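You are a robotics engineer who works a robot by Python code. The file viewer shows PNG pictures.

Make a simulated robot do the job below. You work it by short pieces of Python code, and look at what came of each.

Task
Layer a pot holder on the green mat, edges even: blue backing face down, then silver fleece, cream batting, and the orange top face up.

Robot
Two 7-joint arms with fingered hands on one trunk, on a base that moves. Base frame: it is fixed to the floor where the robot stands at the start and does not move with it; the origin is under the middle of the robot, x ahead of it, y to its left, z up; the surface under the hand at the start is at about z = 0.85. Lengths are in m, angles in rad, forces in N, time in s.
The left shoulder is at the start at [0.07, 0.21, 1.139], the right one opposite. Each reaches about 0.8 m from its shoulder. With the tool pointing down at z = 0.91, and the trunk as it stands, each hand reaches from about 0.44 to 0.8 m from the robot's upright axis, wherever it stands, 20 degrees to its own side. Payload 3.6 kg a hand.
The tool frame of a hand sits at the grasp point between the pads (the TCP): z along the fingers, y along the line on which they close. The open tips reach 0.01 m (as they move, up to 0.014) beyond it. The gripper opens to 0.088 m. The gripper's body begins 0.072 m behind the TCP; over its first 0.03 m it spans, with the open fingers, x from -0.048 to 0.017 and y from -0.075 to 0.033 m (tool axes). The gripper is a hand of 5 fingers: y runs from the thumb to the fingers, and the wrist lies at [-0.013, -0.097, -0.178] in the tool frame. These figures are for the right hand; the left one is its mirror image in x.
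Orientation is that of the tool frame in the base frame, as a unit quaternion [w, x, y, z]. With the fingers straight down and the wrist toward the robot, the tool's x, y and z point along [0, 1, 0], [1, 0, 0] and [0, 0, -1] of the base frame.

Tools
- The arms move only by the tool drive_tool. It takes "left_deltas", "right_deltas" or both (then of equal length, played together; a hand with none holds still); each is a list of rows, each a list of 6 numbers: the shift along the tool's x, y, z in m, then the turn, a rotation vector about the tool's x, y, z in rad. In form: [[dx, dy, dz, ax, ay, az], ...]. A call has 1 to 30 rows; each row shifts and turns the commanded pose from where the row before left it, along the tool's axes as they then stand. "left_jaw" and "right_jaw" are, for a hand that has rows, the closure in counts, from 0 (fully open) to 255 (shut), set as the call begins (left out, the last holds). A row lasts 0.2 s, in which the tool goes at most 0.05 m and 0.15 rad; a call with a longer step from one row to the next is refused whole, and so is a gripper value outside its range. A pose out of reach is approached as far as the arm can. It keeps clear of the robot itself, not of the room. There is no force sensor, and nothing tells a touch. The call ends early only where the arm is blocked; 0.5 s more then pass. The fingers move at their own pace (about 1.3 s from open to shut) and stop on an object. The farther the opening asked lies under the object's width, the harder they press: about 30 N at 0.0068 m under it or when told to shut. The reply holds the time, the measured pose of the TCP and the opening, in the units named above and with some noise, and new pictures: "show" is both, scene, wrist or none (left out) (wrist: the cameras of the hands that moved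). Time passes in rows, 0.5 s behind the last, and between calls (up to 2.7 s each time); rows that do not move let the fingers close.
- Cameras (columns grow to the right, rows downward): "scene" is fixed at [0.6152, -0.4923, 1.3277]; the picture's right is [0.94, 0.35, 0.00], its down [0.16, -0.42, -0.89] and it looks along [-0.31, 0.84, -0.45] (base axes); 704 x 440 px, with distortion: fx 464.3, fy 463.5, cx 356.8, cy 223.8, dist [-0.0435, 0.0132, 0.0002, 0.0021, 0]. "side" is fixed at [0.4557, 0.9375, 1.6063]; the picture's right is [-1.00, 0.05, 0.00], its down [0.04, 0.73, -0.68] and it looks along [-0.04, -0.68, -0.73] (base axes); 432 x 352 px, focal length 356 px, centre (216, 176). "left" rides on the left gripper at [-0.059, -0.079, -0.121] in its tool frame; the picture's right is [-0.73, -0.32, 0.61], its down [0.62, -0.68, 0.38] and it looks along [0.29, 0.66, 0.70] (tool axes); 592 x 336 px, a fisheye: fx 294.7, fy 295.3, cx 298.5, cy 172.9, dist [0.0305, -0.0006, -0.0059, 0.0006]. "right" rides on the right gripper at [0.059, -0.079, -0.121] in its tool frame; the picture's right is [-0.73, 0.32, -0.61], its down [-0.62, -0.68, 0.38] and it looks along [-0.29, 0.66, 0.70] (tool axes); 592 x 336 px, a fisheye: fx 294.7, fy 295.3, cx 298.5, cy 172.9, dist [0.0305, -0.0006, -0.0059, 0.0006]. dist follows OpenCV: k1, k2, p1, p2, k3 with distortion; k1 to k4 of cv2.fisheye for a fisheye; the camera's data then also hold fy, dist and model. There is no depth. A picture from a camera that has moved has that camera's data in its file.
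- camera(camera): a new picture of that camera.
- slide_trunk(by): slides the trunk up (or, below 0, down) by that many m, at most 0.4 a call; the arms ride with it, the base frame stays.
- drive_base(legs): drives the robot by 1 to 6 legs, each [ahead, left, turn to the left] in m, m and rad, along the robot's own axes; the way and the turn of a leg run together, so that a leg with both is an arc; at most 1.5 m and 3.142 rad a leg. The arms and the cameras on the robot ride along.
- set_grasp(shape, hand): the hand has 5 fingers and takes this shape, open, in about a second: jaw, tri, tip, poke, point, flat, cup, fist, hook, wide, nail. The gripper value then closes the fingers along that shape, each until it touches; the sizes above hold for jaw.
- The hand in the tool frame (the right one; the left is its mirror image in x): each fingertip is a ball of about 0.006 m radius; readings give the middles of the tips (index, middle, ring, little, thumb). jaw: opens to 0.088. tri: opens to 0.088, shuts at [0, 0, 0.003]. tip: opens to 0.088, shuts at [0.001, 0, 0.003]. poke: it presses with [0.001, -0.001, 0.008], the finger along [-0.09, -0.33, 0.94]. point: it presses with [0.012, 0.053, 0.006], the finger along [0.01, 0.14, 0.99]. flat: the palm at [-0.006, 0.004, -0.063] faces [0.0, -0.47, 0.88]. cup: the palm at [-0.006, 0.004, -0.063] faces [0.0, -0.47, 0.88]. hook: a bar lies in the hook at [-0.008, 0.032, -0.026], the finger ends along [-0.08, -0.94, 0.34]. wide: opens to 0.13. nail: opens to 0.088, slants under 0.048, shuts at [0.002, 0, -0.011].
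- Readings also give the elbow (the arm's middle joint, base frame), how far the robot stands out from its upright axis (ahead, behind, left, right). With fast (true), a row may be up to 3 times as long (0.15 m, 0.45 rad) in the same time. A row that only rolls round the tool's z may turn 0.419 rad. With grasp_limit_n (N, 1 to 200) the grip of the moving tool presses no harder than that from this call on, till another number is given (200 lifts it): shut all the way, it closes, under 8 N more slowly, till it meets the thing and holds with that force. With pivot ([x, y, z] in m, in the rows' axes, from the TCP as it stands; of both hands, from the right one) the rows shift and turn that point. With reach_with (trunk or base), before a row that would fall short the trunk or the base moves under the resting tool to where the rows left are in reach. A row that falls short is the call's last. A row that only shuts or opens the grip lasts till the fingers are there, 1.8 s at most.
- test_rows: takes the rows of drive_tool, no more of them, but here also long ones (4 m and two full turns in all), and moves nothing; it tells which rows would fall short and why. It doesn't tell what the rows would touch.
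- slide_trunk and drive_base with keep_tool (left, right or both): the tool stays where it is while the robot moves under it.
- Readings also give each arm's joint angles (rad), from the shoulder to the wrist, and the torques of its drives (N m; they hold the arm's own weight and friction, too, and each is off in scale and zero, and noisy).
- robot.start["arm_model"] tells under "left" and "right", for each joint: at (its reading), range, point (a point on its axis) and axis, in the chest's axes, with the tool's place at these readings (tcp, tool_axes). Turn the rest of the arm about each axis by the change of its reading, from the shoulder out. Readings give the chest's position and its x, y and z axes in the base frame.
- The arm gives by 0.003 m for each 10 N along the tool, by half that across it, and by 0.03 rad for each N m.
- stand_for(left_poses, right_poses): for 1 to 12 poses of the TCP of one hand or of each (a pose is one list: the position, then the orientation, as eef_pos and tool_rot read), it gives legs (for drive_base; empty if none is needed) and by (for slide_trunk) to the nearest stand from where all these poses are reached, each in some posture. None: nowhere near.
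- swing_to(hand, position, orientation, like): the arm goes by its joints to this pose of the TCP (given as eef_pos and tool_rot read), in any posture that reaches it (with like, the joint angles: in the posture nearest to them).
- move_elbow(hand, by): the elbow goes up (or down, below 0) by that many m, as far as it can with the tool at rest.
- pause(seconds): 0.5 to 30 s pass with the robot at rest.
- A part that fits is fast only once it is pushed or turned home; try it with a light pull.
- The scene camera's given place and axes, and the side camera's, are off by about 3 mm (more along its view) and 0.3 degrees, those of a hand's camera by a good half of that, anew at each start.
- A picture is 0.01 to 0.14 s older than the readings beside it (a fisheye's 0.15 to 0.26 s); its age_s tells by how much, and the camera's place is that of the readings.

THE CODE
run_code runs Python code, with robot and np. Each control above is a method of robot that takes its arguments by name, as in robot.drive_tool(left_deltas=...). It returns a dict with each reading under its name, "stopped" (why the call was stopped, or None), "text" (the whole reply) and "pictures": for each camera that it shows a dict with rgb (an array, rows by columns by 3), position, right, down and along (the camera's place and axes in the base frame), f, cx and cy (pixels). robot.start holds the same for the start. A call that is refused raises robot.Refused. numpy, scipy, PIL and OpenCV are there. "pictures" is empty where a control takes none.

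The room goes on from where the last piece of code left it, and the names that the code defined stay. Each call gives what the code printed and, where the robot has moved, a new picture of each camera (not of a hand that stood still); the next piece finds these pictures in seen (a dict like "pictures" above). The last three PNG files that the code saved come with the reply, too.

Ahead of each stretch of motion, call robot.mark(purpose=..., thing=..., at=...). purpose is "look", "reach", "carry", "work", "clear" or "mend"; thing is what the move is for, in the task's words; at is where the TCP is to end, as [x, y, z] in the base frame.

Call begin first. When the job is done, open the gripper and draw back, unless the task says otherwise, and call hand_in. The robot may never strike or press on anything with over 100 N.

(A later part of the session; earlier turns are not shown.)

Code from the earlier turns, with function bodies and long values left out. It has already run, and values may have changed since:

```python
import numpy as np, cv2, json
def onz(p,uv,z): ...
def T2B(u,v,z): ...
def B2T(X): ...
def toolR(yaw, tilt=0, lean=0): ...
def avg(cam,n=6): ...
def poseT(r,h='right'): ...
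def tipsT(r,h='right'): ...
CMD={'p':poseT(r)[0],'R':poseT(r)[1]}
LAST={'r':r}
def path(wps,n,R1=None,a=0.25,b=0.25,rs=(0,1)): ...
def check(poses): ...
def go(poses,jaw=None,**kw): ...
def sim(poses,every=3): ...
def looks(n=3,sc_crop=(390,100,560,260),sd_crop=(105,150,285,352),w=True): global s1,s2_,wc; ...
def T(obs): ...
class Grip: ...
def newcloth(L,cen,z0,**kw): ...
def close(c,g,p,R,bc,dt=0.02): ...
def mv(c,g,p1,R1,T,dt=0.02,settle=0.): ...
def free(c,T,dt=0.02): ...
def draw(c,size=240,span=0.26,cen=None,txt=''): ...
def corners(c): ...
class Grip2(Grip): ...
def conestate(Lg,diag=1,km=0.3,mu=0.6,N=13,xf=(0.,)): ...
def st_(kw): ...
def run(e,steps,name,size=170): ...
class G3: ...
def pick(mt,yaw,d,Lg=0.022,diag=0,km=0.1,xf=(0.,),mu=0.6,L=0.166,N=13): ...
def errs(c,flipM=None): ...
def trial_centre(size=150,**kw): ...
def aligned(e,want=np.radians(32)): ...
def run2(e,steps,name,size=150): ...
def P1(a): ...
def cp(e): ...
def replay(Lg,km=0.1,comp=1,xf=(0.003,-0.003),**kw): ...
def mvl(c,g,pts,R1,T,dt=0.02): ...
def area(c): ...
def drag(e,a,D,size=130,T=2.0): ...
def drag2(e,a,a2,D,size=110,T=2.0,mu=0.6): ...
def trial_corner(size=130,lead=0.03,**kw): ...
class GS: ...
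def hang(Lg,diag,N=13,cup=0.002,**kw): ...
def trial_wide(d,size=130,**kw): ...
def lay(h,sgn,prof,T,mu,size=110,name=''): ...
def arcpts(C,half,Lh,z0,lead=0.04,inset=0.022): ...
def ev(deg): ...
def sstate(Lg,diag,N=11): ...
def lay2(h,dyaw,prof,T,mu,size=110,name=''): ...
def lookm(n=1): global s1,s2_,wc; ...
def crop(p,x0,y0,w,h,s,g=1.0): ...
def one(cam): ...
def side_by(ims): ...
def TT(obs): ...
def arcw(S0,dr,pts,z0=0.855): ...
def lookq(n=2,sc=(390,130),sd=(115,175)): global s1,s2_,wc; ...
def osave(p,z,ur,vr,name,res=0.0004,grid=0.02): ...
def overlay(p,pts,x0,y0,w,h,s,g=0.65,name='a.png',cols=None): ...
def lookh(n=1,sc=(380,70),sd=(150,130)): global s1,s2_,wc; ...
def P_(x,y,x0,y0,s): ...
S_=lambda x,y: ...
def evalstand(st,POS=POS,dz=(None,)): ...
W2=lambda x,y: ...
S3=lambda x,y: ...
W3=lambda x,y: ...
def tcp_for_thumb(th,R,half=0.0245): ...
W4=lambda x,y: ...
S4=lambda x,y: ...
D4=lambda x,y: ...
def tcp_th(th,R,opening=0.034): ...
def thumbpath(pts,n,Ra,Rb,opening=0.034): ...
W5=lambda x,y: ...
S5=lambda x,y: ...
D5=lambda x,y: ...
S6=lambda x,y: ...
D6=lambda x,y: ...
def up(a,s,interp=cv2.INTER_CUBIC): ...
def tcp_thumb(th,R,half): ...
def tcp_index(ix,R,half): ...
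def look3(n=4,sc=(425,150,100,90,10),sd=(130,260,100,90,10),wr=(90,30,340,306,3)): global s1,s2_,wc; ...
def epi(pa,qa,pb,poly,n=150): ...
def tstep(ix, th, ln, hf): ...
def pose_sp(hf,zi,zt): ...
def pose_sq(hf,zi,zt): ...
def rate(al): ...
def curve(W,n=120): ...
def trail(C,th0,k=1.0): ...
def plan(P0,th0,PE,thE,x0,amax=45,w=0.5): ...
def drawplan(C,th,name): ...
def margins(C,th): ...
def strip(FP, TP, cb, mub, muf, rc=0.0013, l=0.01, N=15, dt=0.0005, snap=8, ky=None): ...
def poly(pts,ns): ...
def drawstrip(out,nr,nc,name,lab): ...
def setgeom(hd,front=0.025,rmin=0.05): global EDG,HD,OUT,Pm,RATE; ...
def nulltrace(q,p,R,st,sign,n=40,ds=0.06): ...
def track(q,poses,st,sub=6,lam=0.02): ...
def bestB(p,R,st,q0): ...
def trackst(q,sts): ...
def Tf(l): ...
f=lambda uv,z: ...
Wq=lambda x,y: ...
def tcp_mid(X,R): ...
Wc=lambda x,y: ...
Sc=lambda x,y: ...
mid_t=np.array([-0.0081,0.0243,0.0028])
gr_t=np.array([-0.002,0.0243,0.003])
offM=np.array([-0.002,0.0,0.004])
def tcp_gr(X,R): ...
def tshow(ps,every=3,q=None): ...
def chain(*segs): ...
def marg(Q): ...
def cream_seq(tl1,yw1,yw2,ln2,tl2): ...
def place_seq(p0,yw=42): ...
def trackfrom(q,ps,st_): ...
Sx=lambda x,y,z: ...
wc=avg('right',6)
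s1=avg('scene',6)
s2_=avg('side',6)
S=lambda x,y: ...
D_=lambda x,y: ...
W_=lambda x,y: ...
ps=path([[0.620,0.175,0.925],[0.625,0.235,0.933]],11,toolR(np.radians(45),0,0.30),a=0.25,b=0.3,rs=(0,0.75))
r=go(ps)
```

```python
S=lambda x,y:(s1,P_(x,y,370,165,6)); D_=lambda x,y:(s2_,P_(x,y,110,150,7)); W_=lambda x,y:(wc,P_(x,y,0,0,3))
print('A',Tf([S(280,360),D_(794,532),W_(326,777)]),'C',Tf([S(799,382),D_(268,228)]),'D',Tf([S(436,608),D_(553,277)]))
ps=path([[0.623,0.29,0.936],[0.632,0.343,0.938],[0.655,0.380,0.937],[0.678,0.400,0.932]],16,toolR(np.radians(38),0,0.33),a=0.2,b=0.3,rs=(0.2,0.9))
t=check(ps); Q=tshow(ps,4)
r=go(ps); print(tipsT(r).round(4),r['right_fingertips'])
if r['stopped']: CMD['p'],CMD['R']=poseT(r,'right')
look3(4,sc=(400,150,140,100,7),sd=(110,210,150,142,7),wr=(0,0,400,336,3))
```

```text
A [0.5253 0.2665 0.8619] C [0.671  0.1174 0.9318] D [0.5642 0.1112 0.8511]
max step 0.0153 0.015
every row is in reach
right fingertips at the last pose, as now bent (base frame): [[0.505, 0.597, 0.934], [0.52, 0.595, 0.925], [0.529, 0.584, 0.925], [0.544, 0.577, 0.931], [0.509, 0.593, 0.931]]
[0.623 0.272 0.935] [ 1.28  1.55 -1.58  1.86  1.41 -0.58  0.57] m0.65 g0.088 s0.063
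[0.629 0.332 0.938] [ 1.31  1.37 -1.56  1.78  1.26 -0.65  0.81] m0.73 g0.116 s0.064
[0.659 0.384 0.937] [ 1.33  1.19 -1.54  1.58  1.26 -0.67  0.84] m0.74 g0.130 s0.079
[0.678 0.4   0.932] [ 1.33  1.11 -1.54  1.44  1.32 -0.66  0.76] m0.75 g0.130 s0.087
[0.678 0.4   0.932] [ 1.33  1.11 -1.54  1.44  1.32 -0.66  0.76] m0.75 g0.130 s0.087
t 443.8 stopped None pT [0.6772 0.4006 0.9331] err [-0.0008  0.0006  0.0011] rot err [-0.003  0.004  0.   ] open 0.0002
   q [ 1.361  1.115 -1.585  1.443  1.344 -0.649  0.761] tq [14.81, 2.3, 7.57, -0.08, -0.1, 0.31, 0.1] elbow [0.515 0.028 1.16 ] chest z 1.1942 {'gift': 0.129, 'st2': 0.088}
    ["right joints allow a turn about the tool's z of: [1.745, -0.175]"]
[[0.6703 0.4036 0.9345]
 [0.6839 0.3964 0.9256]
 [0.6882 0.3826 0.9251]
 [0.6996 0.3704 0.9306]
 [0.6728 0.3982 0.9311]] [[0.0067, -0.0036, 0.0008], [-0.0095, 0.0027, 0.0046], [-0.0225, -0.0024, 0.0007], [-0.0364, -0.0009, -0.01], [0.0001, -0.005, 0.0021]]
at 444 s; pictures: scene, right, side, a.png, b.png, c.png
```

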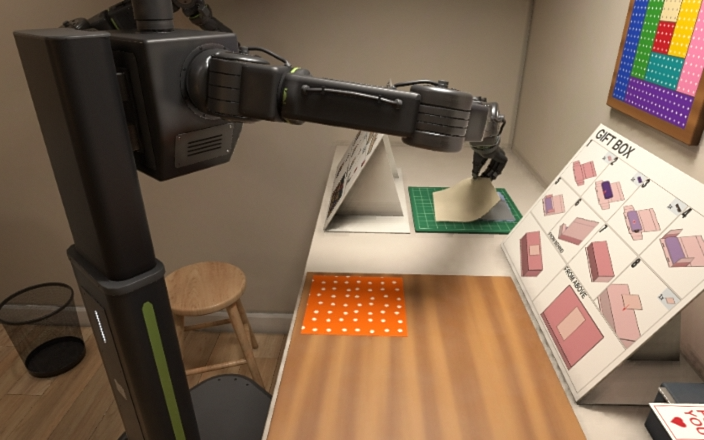

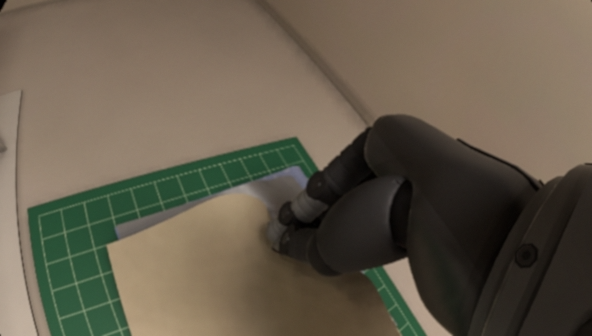

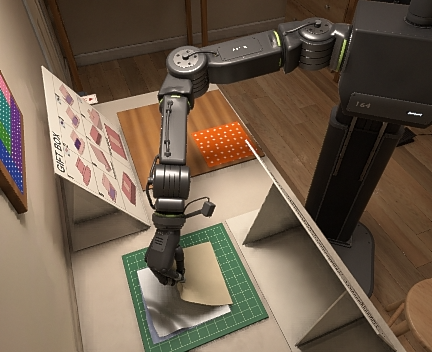

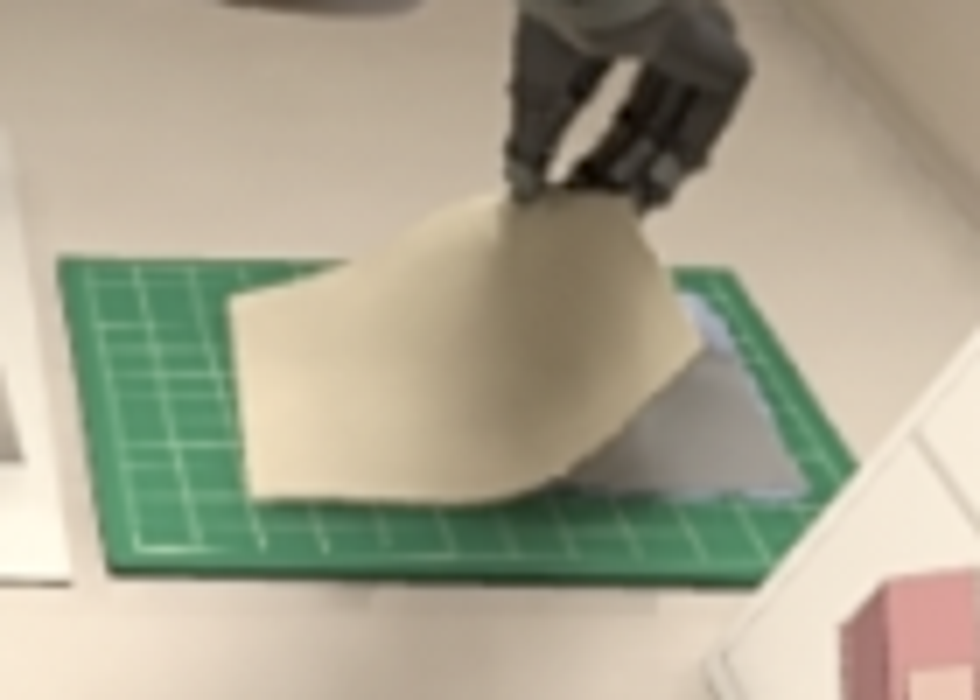

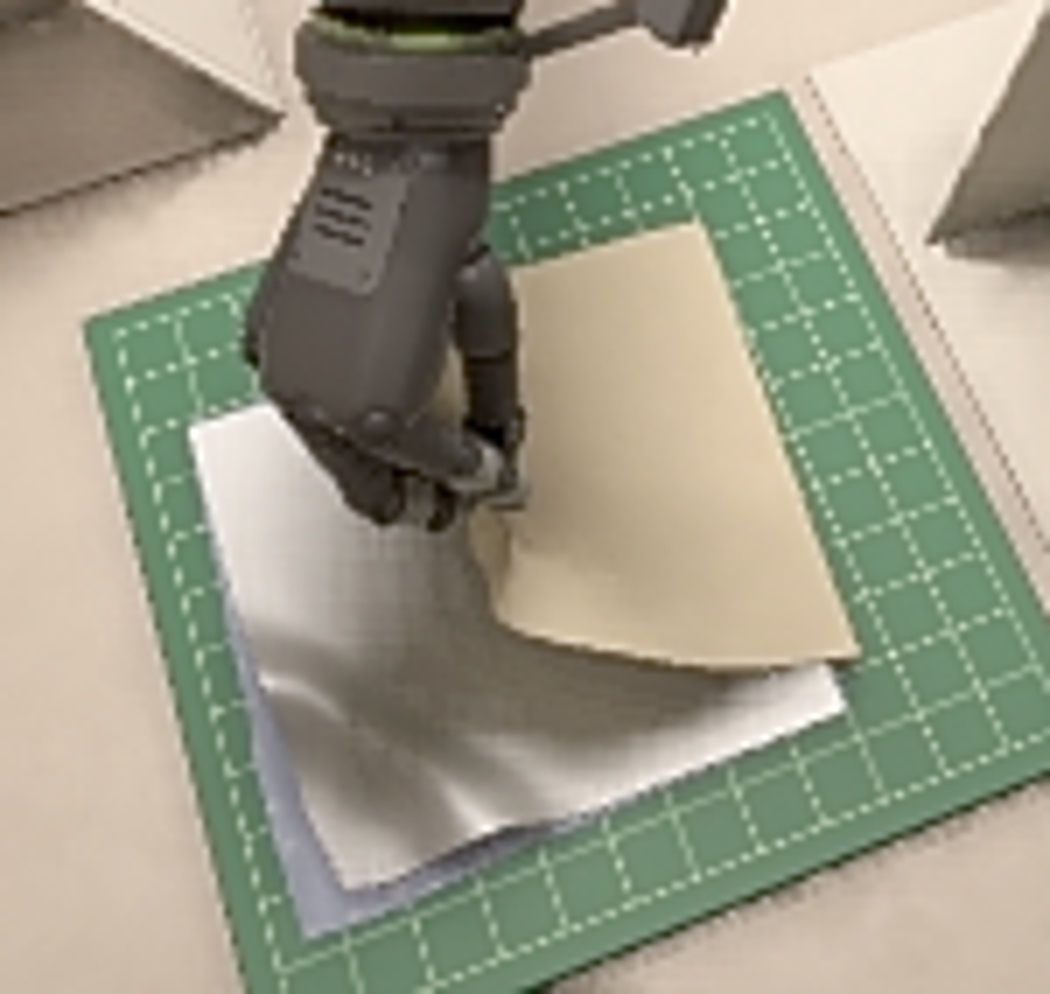

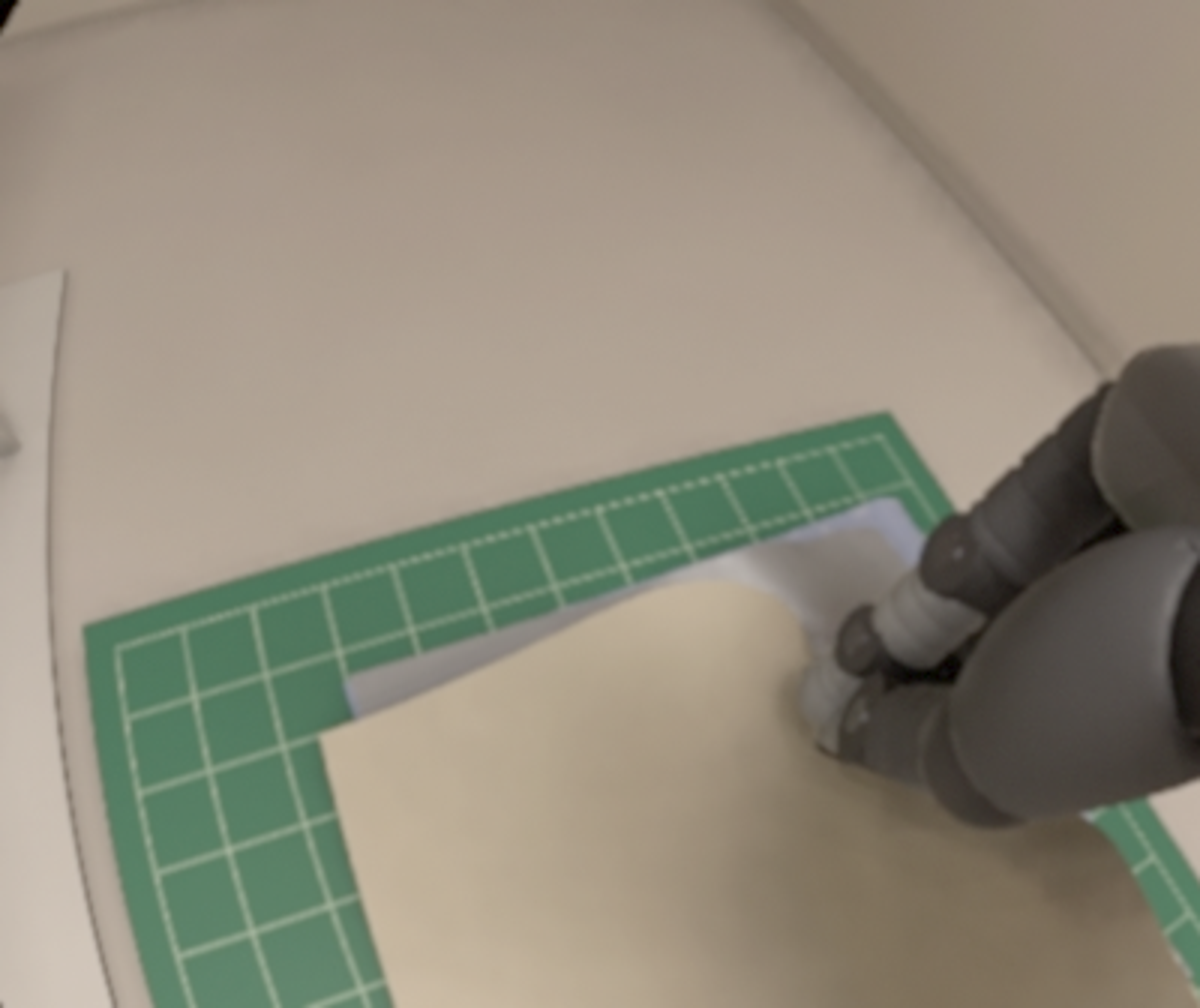

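```python
S=lambda x,y:(s1,P_(x,y,400,150,7)); D_=lambda x,y:(s2_,P_(x,y,110,210,7)); W_=lambda x,y:(wc,P_(x,y,0,0,3))
print('A',Tf([S(228,298),D_(861,656),W_(319,737)]),'D',Tf([S(252,496),D_(700,221)]))
for z in (0.91,0.92,0.93,0.94): print('C',B2T(onz(*S(704,346),z)).round(3))
s2_=avg('side',12); s1=avg('scene',8)
crop(s2_,155,265,55,50,18,0.8).save('a.png'); crop(s1,455,160,60,50,18,0.8).save('b.png')
```

```text
A [0.5826 0.4584 0.8605] D [0.5725 0.2958 0.8593]
C [[0.717 0.307 0.91 ]]
C [[0.71  0.283 0.92 ]]
C [[0.703 0.26  0.93 ]]
C [[0.696 0.237 0.94 ]]
at 444 s; pictures: a.png, b.png
```

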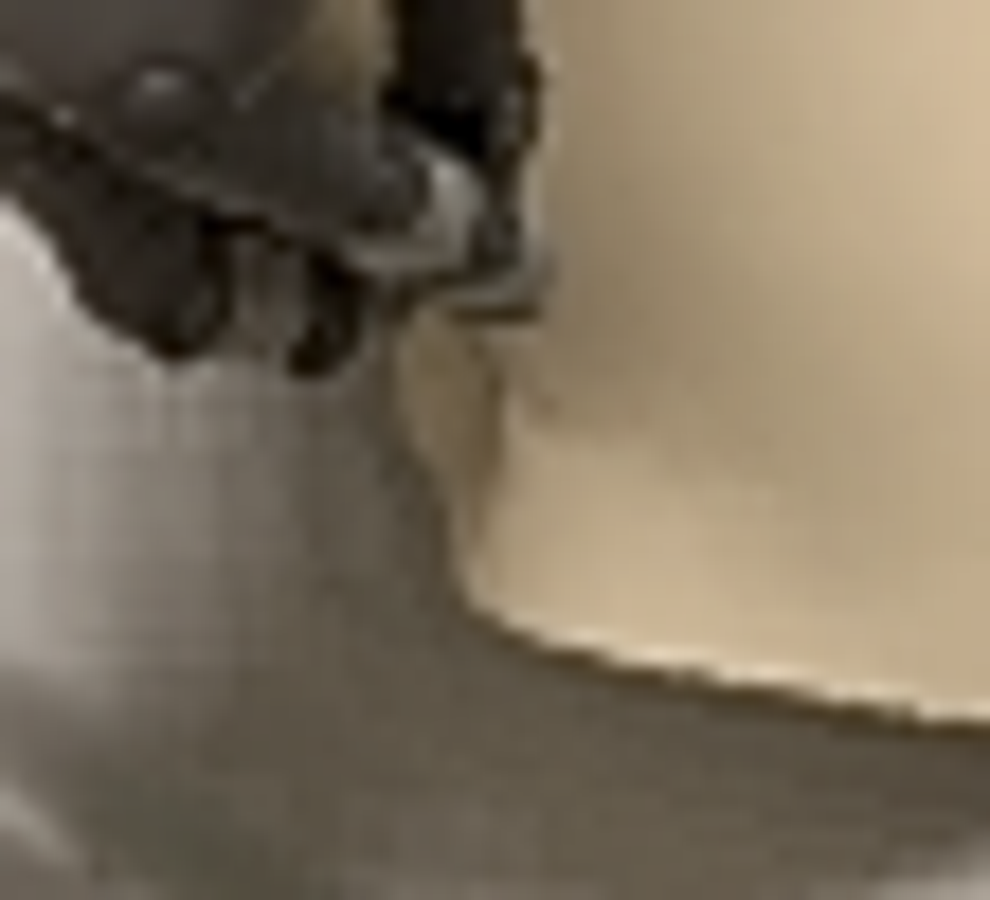

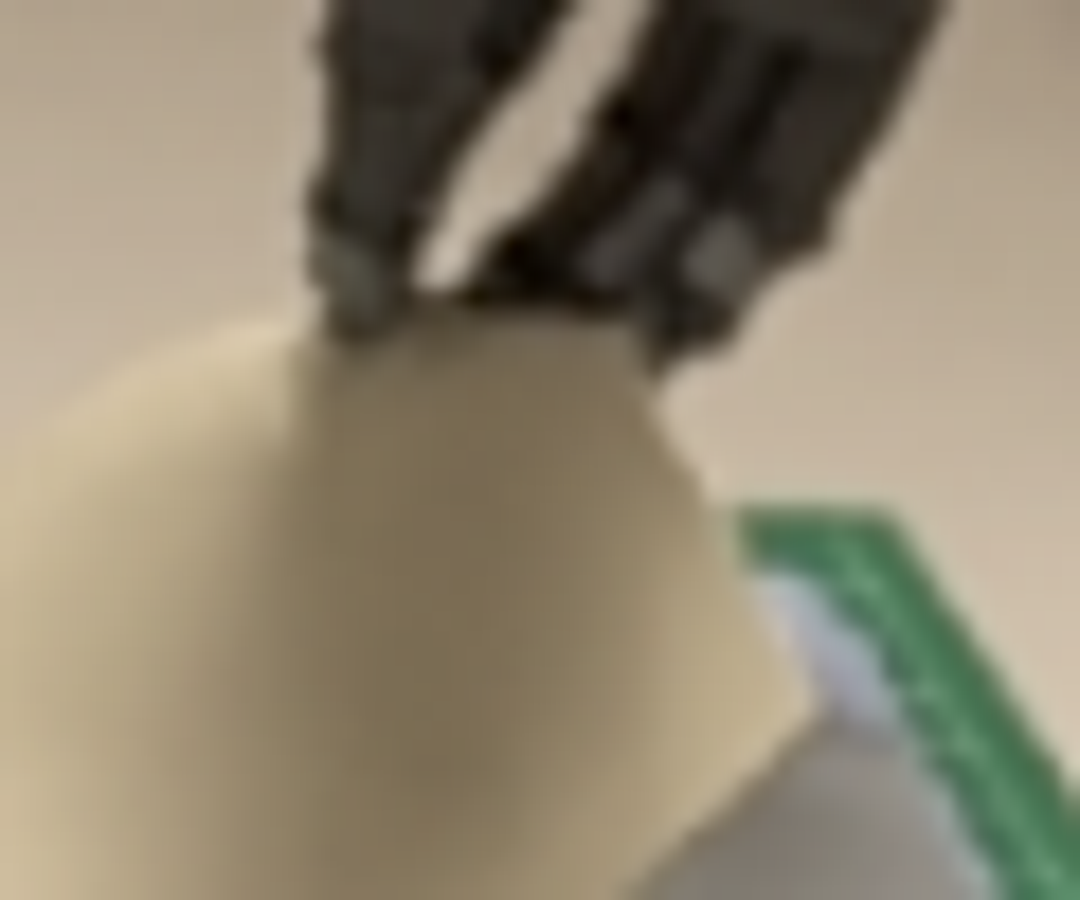

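```python
import inspect
print(B2T(CMD['p']), offM)
look3(4)
```

```text
[0.7705 0.1615 0.932 ] [-0.002  0.     0.004]
at 444 s; pictures: a.png, b.png, c.png
```

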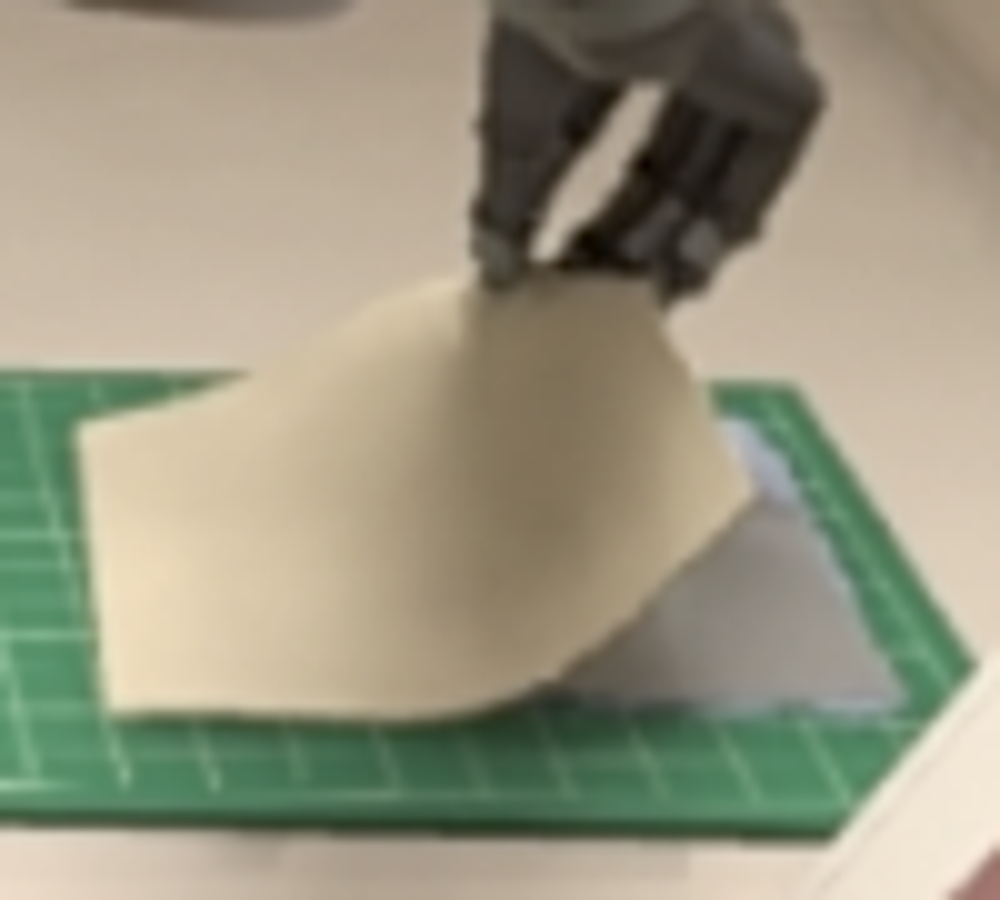

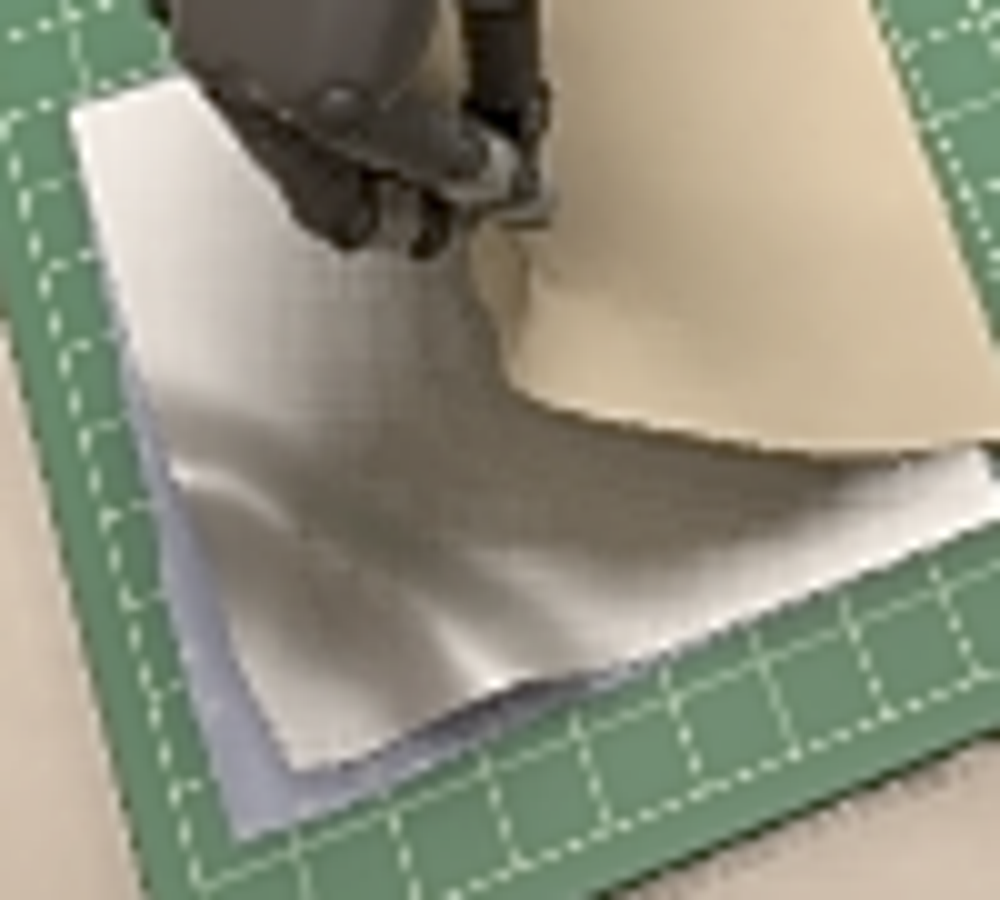

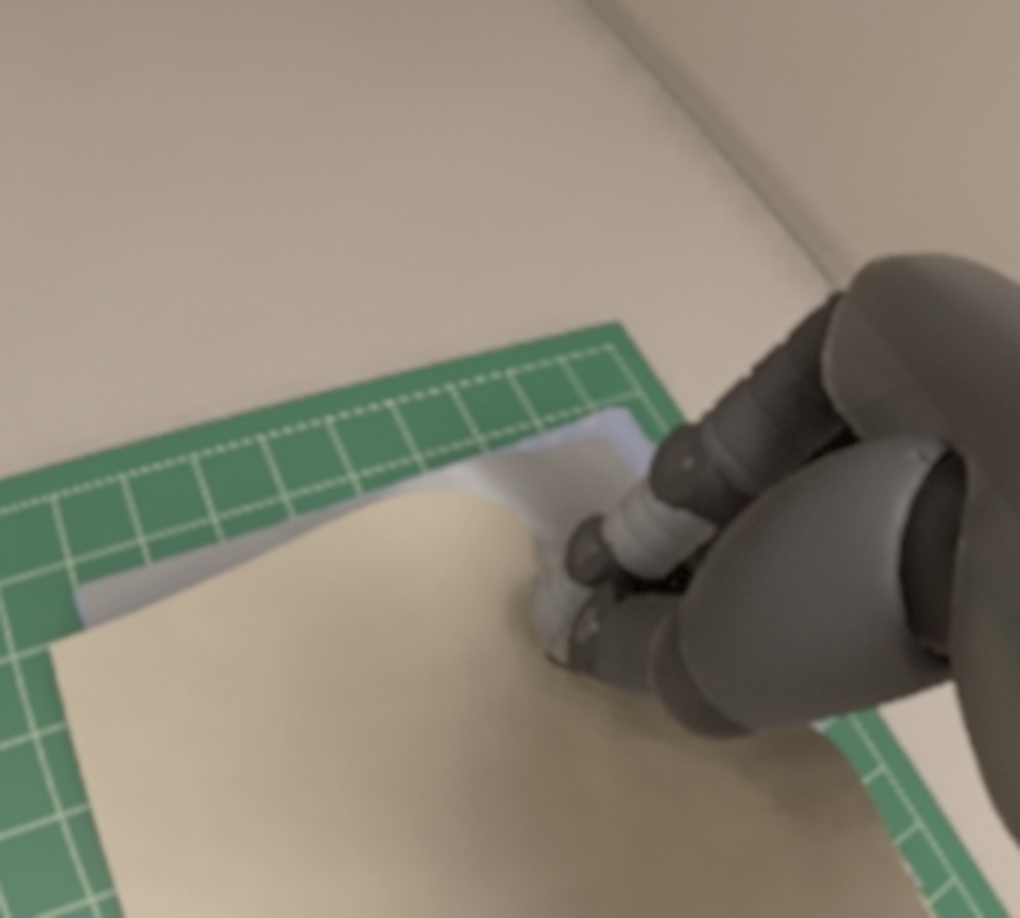

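```python
print(gr_t,mid_t,CMD['p'])
offM=np.array([-0.001,0.0006,0.001])
r=LAST['r']; print(np.array(r['right_fingertips']).round(4)); print(poseT(r,'right')[0])
h_t=np.array([-0.00475,-0.001,0.0035])
def tcp_h(X,R): return np.array(X)-R@h_t-offM
print('hitch now',CMD['p']+offM+CMD['R']@h_t)
nrm=np.array([-0.0095,0.008,0.003]);nrm/=np.linalg.norm(nrm)
for yaw,tilt,lean in [(38,0,0.33),(50,0.2,0.05),(52,0.25,0),(58,0.25,0)]:
    R=toolR(np.radians(yaw),tilt,lean); n=R@nrm
    print(yaw,tilt,lean,'normal heading %.0f elev %.0f'%(np.degrees(np.arctan2(n[1],n[0])),np.degrees(np.arcsin(n[2]))))
R1=toolR(np.radians(52),0.22,0.05)
ps=path([tcp_h((0.691,0.412,0.920),R1)],10,R1)
Q=tshow(ps,3); check(ps)
```

```text
[-0.002   0.0243  0.003 ] [-0.0081  0.0243  0.0028] [0.678 0.4   0.932]
[[ 0.0067 -0.0036  0.0008]
 [-0.0095  0.0027  0.0046]
 [-0.0225 -0.0024  0.0007]
 [-0.0364 -0.0009 -0.01  ]
 [ 0.0001 -0.005   0.0021]]
[0.6772 0.4006 0.9331]
hitch now [0.6783 0.3973 0.9281]
38 0 0.33 normal heading -7 elev -28
50 0.2 0.05 normal heading 2 elev -8
52 0.25 0 normal heading 4 elev -4
58 0.25 0 normal heading 10 elev -4
[0.68  0.403 0.93 ] [ 1.36  1.11 -1.6   1.46  1.26 -0.62  0.75] m0.80 g0.132 s0.084
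[0.685 0.409 0.926] [ 1.35  1.1  -1.61  1.48  1.11 -0.57  0.75] m0.85 g0.138 s0.077
[0.688 0.414 0.923] [ 1.34  1.09 -1.62  1.49  0.97 -0.52  0.75] m0.89 g0.140 s0.073
[0.688 0.414 0.923] [ 1.34  1.09 -1.62  1.49  0.95 -0.52  0.76] m0.89 g0.140 s0.072
max step 0.0027 0.055
every row is in reach
right fingertips at the last pose, as now bent (base frame): [[0.511, 0.613, 0.923], [0.528, 0.614, 0.919], [0.539, 0.605, 0.922], [0.552, 0.6, 0.932], [0.516, 0.61, 0.921]]
at 444 s; pictures: scene, side
```

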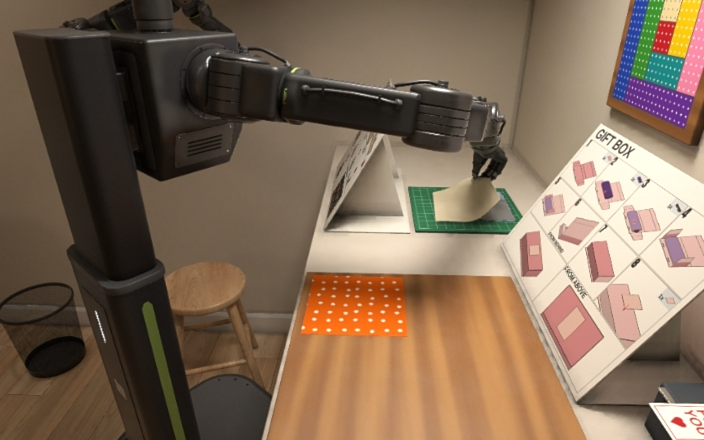

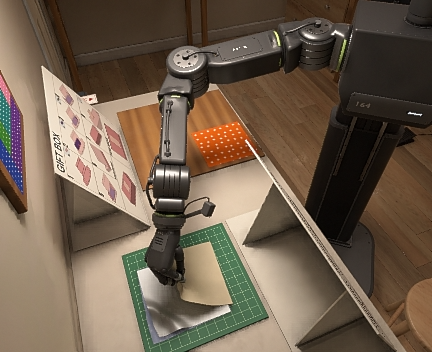

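```python
robot.mark(purpose='carry',thing='cream batting',at=T2B(*ps[-1][0]).round(3).tolist())
r=go(ps)
look3(4,sc=(400,150,140,100,7),sd=(110,210,150,142,7),wr=(0,0,400,336,3))
```

```text
t 446.4 stopped None pT [0.6876 0.4158 0.9239] err [-0.0009  0.0015  0.001 ] rot err [-0.003  0.002  0.   ] open 0.0002
   q [ 1.325  1.096 -1.604  1.496  0.955 -0.527  0.744] tq [14.94, 2.49, 7.83, -0.03, -0.21, 0.28, 0.11] elbow [0.518 0.034 1.155] chest z 1.1942 {'gift': 0.141, 'st2': 0.072}
    ["right joints allow a turn about the tool's z of: [2.269, 0.0]"]
at 446 s; pictures: scene, right, side, a.png, b.png, c.png
```

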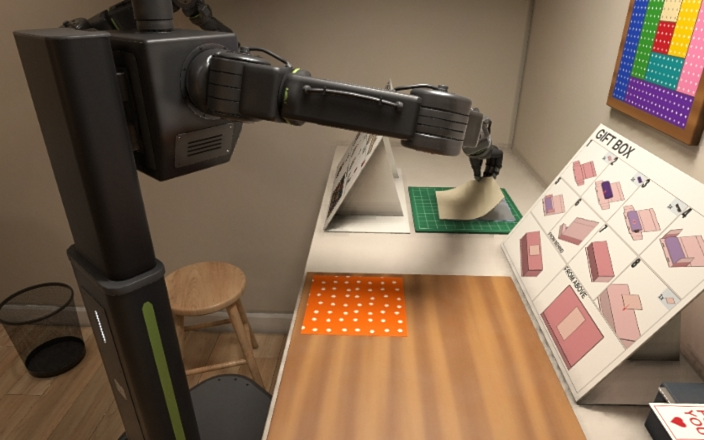

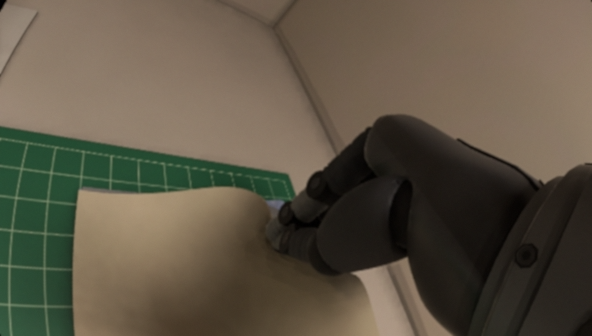

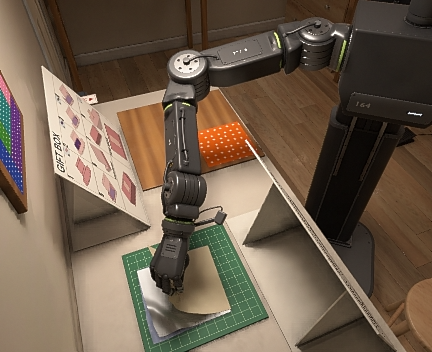

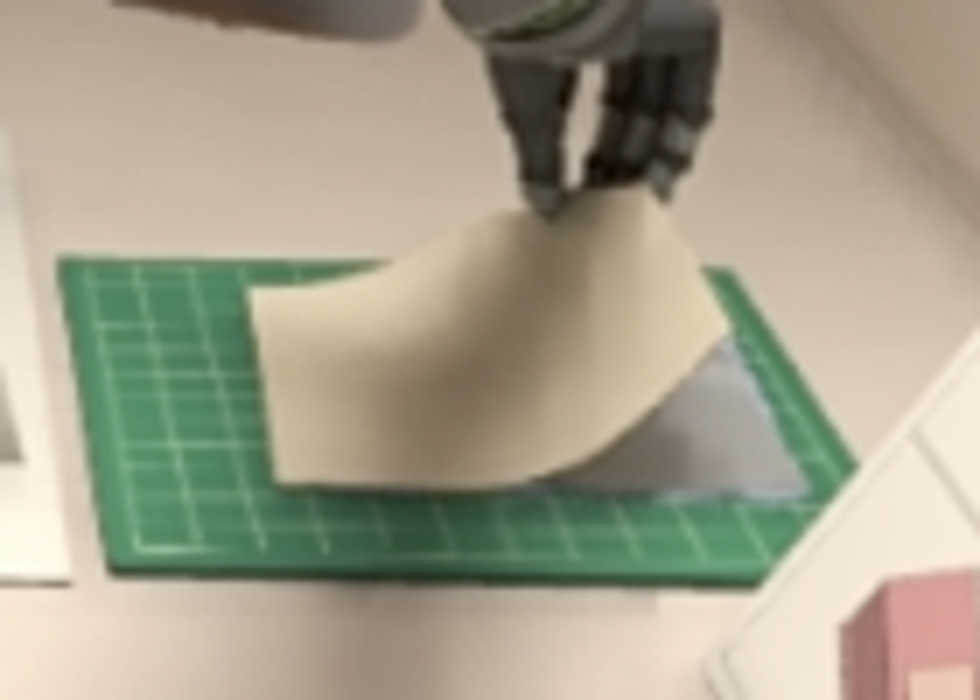

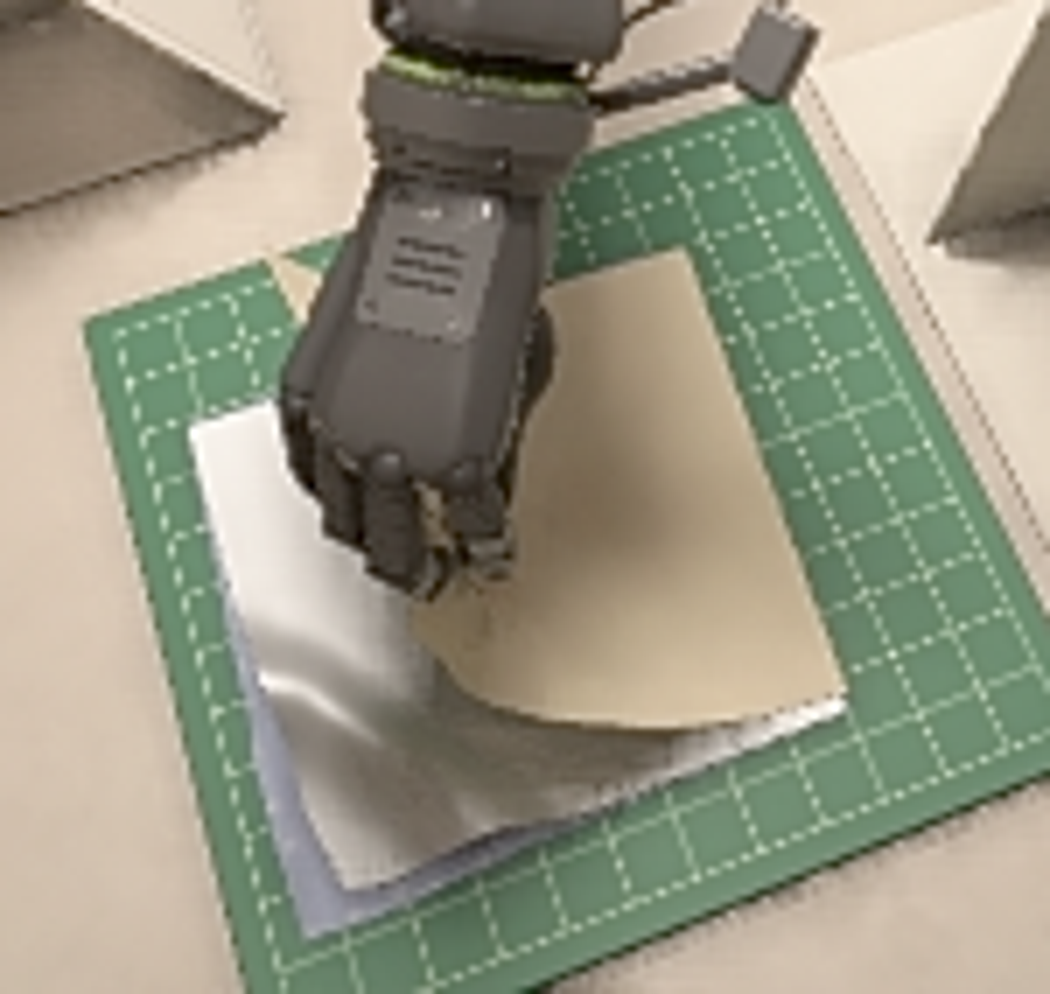

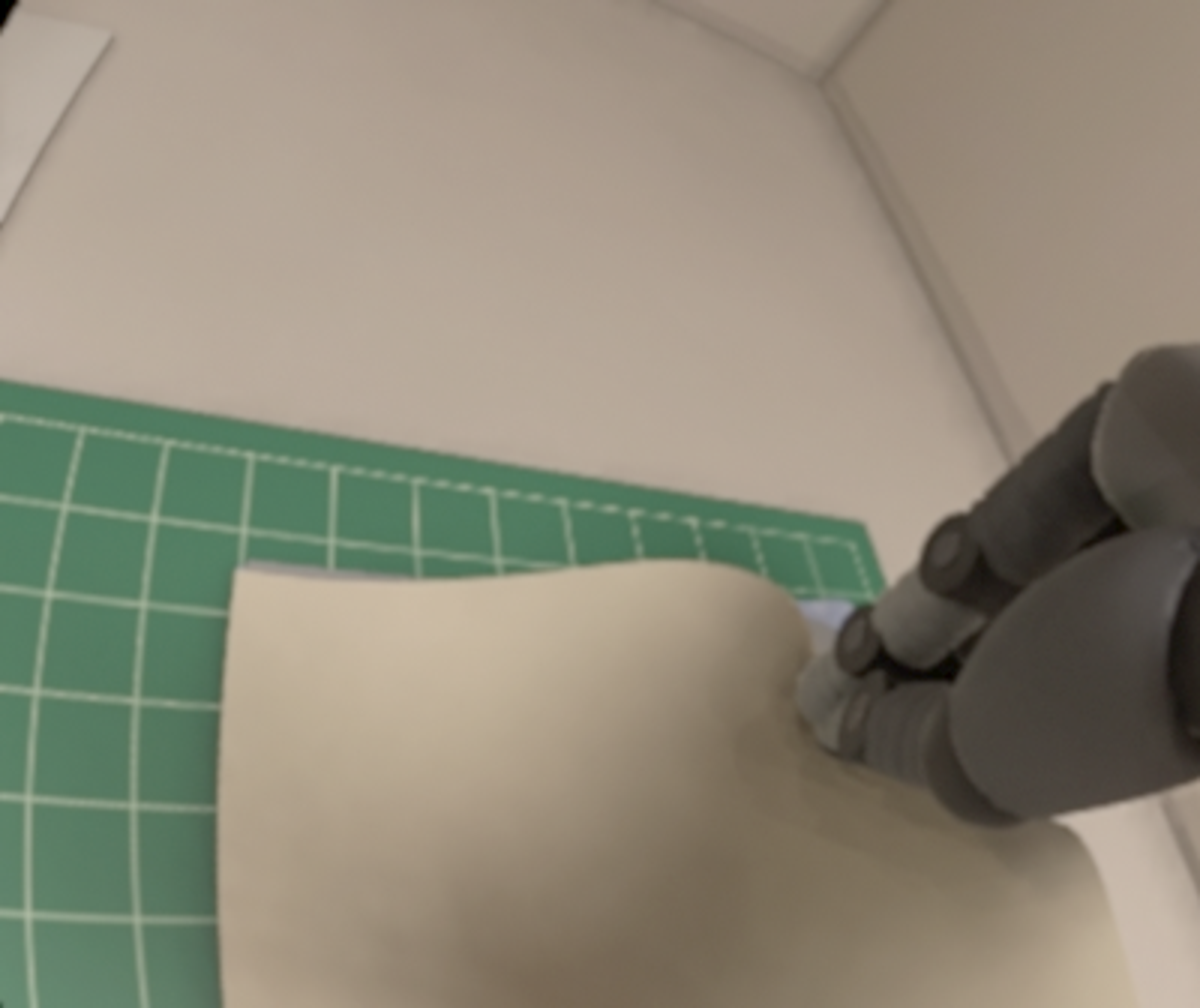

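```python
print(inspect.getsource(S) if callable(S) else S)
for nm,xy in dict(A=(846,692),D=(685,249),silverA=(845,712)).items():
    print(nm,'side',B2T(onz(s2_,D_(*xy),0.860))[0].round(4))
print('A scene',B2T(onz(s1,S(249,288),0.860))[0].round(4),'D scene',B2T(onz(s1,S(278,482),0.859))[0].round(4))
print('A wrist',B2T(onz(wc,W_(236,570),0.860))[0].round(4),'silver A wrist',B2T(onz(wc,W_(246,563),0.858))[0].round(4))
print('A tri',Tf([(s2_,D_(846,692)),(s1,S(249,288)),(wc,W_(236,570))]),'D tri',Tf([(s2_,D_(685,249)),(s1,S(278,482))]),'C tri',Tf([(s2_,D_(270,253)),(s1,S(729,330))]))
crop(s2_,150,270,50,50,20,0.7).save('b.png')
```

```text
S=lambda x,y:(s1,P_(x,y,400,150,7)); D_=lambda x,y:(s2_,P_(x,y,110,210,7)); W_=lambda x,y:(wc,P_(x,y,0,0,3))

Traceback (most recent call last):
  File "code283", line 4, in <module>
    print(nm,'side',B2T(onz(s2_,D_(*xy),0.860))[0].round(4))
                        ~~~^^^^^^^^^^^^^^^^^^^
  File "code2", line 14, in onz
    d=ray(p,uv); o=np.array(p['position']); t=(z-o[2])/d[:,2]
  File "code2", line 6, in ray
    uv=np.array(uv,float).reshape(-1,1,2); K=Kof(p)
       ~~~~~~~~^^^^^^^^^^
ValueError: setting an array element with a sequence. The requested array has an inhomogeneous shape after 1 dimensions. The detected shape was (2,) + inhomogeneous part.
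at 446 s; pictures: none, as the robot has not moved
```

```python
def on(o,z): return B2T(onz(o[0],o[1],z))[0].round(4)
for nm,xy in dict(A=(846,692),D=(685,249),silverA=(845,712)).items():
    print(nm,'side',on(D_(*xy),0.860))
print('A scene',on(S(249,288),0.860),'D scene',on(S(278,482),0.859))
print('A wrist',on(W_(236,570),0.860),'silver A wrist',on(W_(246,563),0.858))
print('A tri',Tf([D_(846,692),S(249,288),W_(236,570)]),'D tri',Tf([D_(685,249),S(278,482)]),'C tri',Tf([D_(270,253),S(729,330)]))
crop(s2_,150,270,50,50,20,0.7).save('b.png')
```

```text
A side [0.5898 0.4683 0.86  ]
D side [0.5798 0.305  0.86  ]
silverA side [0.5925 0.4738 0.86  ]
A scene [0.5939 0.4719 0.86  ] D scene [0.584  0.3066 0.859 ]
A wrist [0.5909 0.4662 0.86  ] silver A wrist [0.593  0.4693 0.858 ]
A tri [0.5914 0.4674 0.8609] D tri [0.5818 0.3049 0.8602] C tri [0.7174 0.2927 0.9216]
at 446 s; pictures: b.png
```

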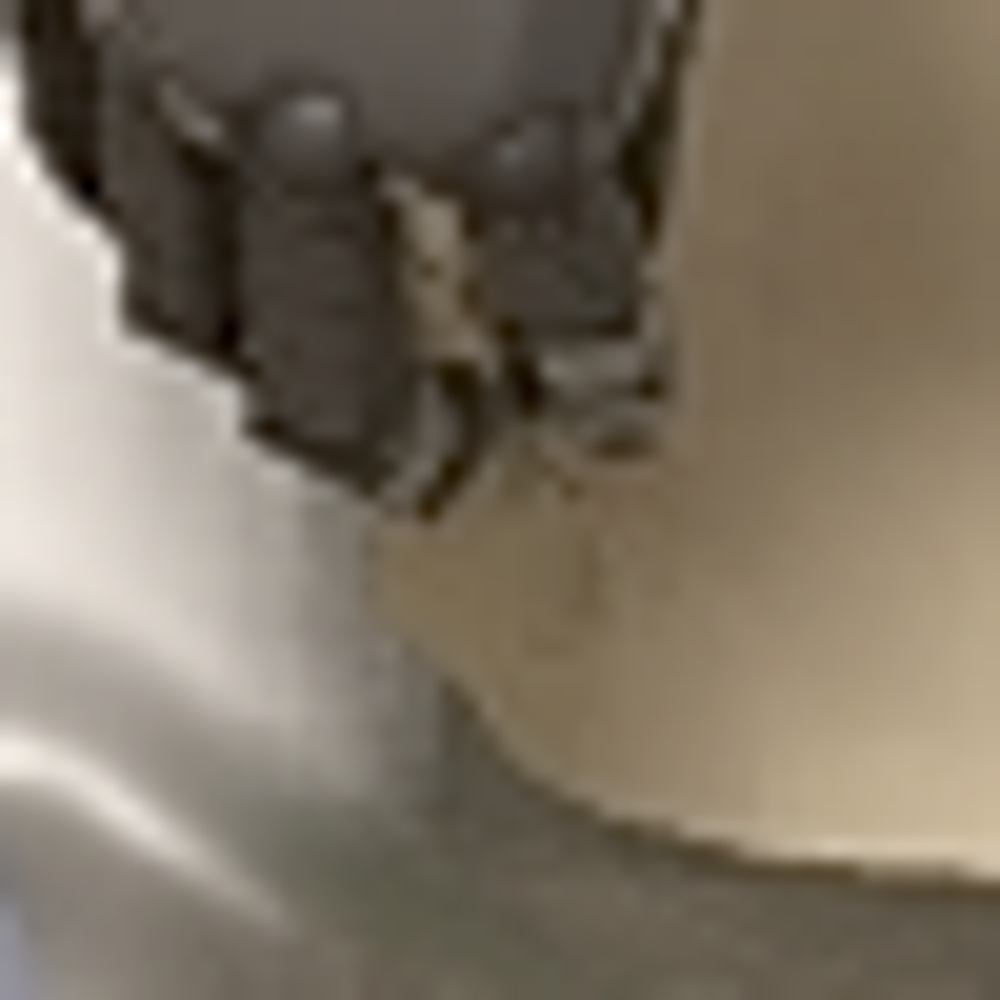

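```python
o=(s2_,P_(370,570,150,270,20))
hn=CMD['p']+offM+CMD['R']@h_t
for z in (0.92,0.91,0.90,0.89,0.88,0.87): X=on(o,z); print(X,np.linalg.norm(X-hn).round(3))
R1=toolR(np.radians(64),0.25,0.08)
ps=path([tcp_h((0.697,0.420,0.914),R1)],8,R1)
Q=tshow(ps,4); t=check(ps)
```

```text
[0.7084 0.4248 0.92  ] 0.022
[0.708  0.4202 0.91  ] 0.021
[0.7077 0.4156 0.9   ] 0.026
[0.7073 0.411  0.89  ] 0.034
[0.707  0.4064 0.88  ] 0.043
[0.7066 0.4018 0.87  ] 0.053
[0.691 0.418 0.92 ] [ 1.35  1.09 -1.65  1.42  1.22 -0.42  0.45] m0.92 g0.124 s0.084
[0.694 0.421 0.917] [ 1.32  1.07 -1.62  1.33  1.6  -0.38 -0.01] m0.94 g0.107 s0.095
[0.694 0.421 0.917] [ 1.32  1.07 -1.62  1.33  1.6  -0.38 -0.01] m0.94 g0.107 s0.095
max step 0.0018 0.037
every row is in reach
right fingertips at the last pose, as now bent (base frame): [[0.514, 0.621, 0.916], [0.531, 0.625, 0.913], [0.543, 0.618, 0.915], [0.557, 0.616, 0.925], [0.52, 0.619, 0.915]]
at 446 s; pictures: scene, side
```

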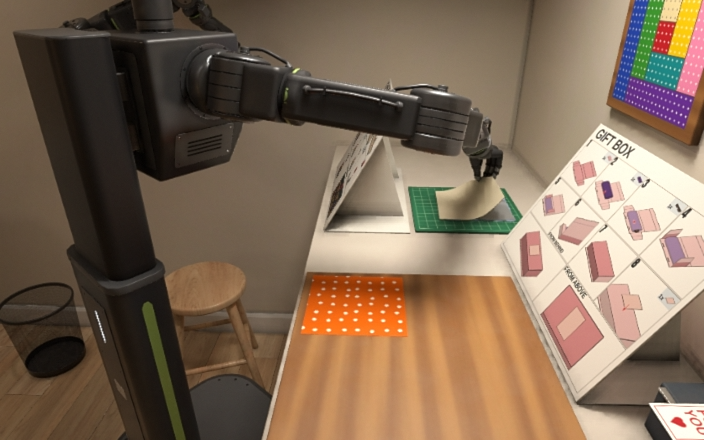

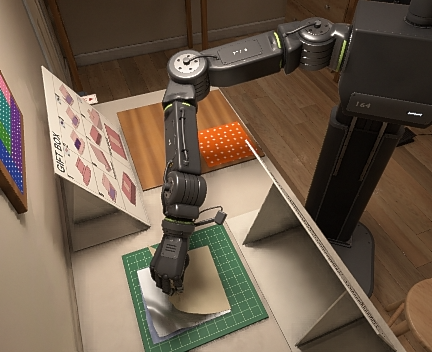

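```python
robot.mark(purpose='carry',thing='cream batting',at=T2B(*ps[-1][0]).round(3).tolist())
r=go(ps)
look3(4,sc=(400,150,140,100,7),sd=(110,210,150,142,7),wr=(0,0,400,336,3))
```

```text
t 448.6 stopped None pT [0.6934 0.4216 0.9177] err [-0.0006  0.0003  0.0007] rot err [-0.004 -0.001 -0.005] open 0.0002
   q [ 1.337  1.065 -1.648  1.328  1.625 -0.367 -0.023] tq [14.17, 1.69, 7.56, -0.49, 0.11, 0.37, 0.05] elbow [0.52  0.039 1.153] chest z 1.1957 {'gift': 0.107, 'st2': 0.096}
    ["right joints allow a turn about the tool's z of: [0.0, 0.0]"]
at 449 s; pictures: scene, right, side, a.png, b.png, c.png
```

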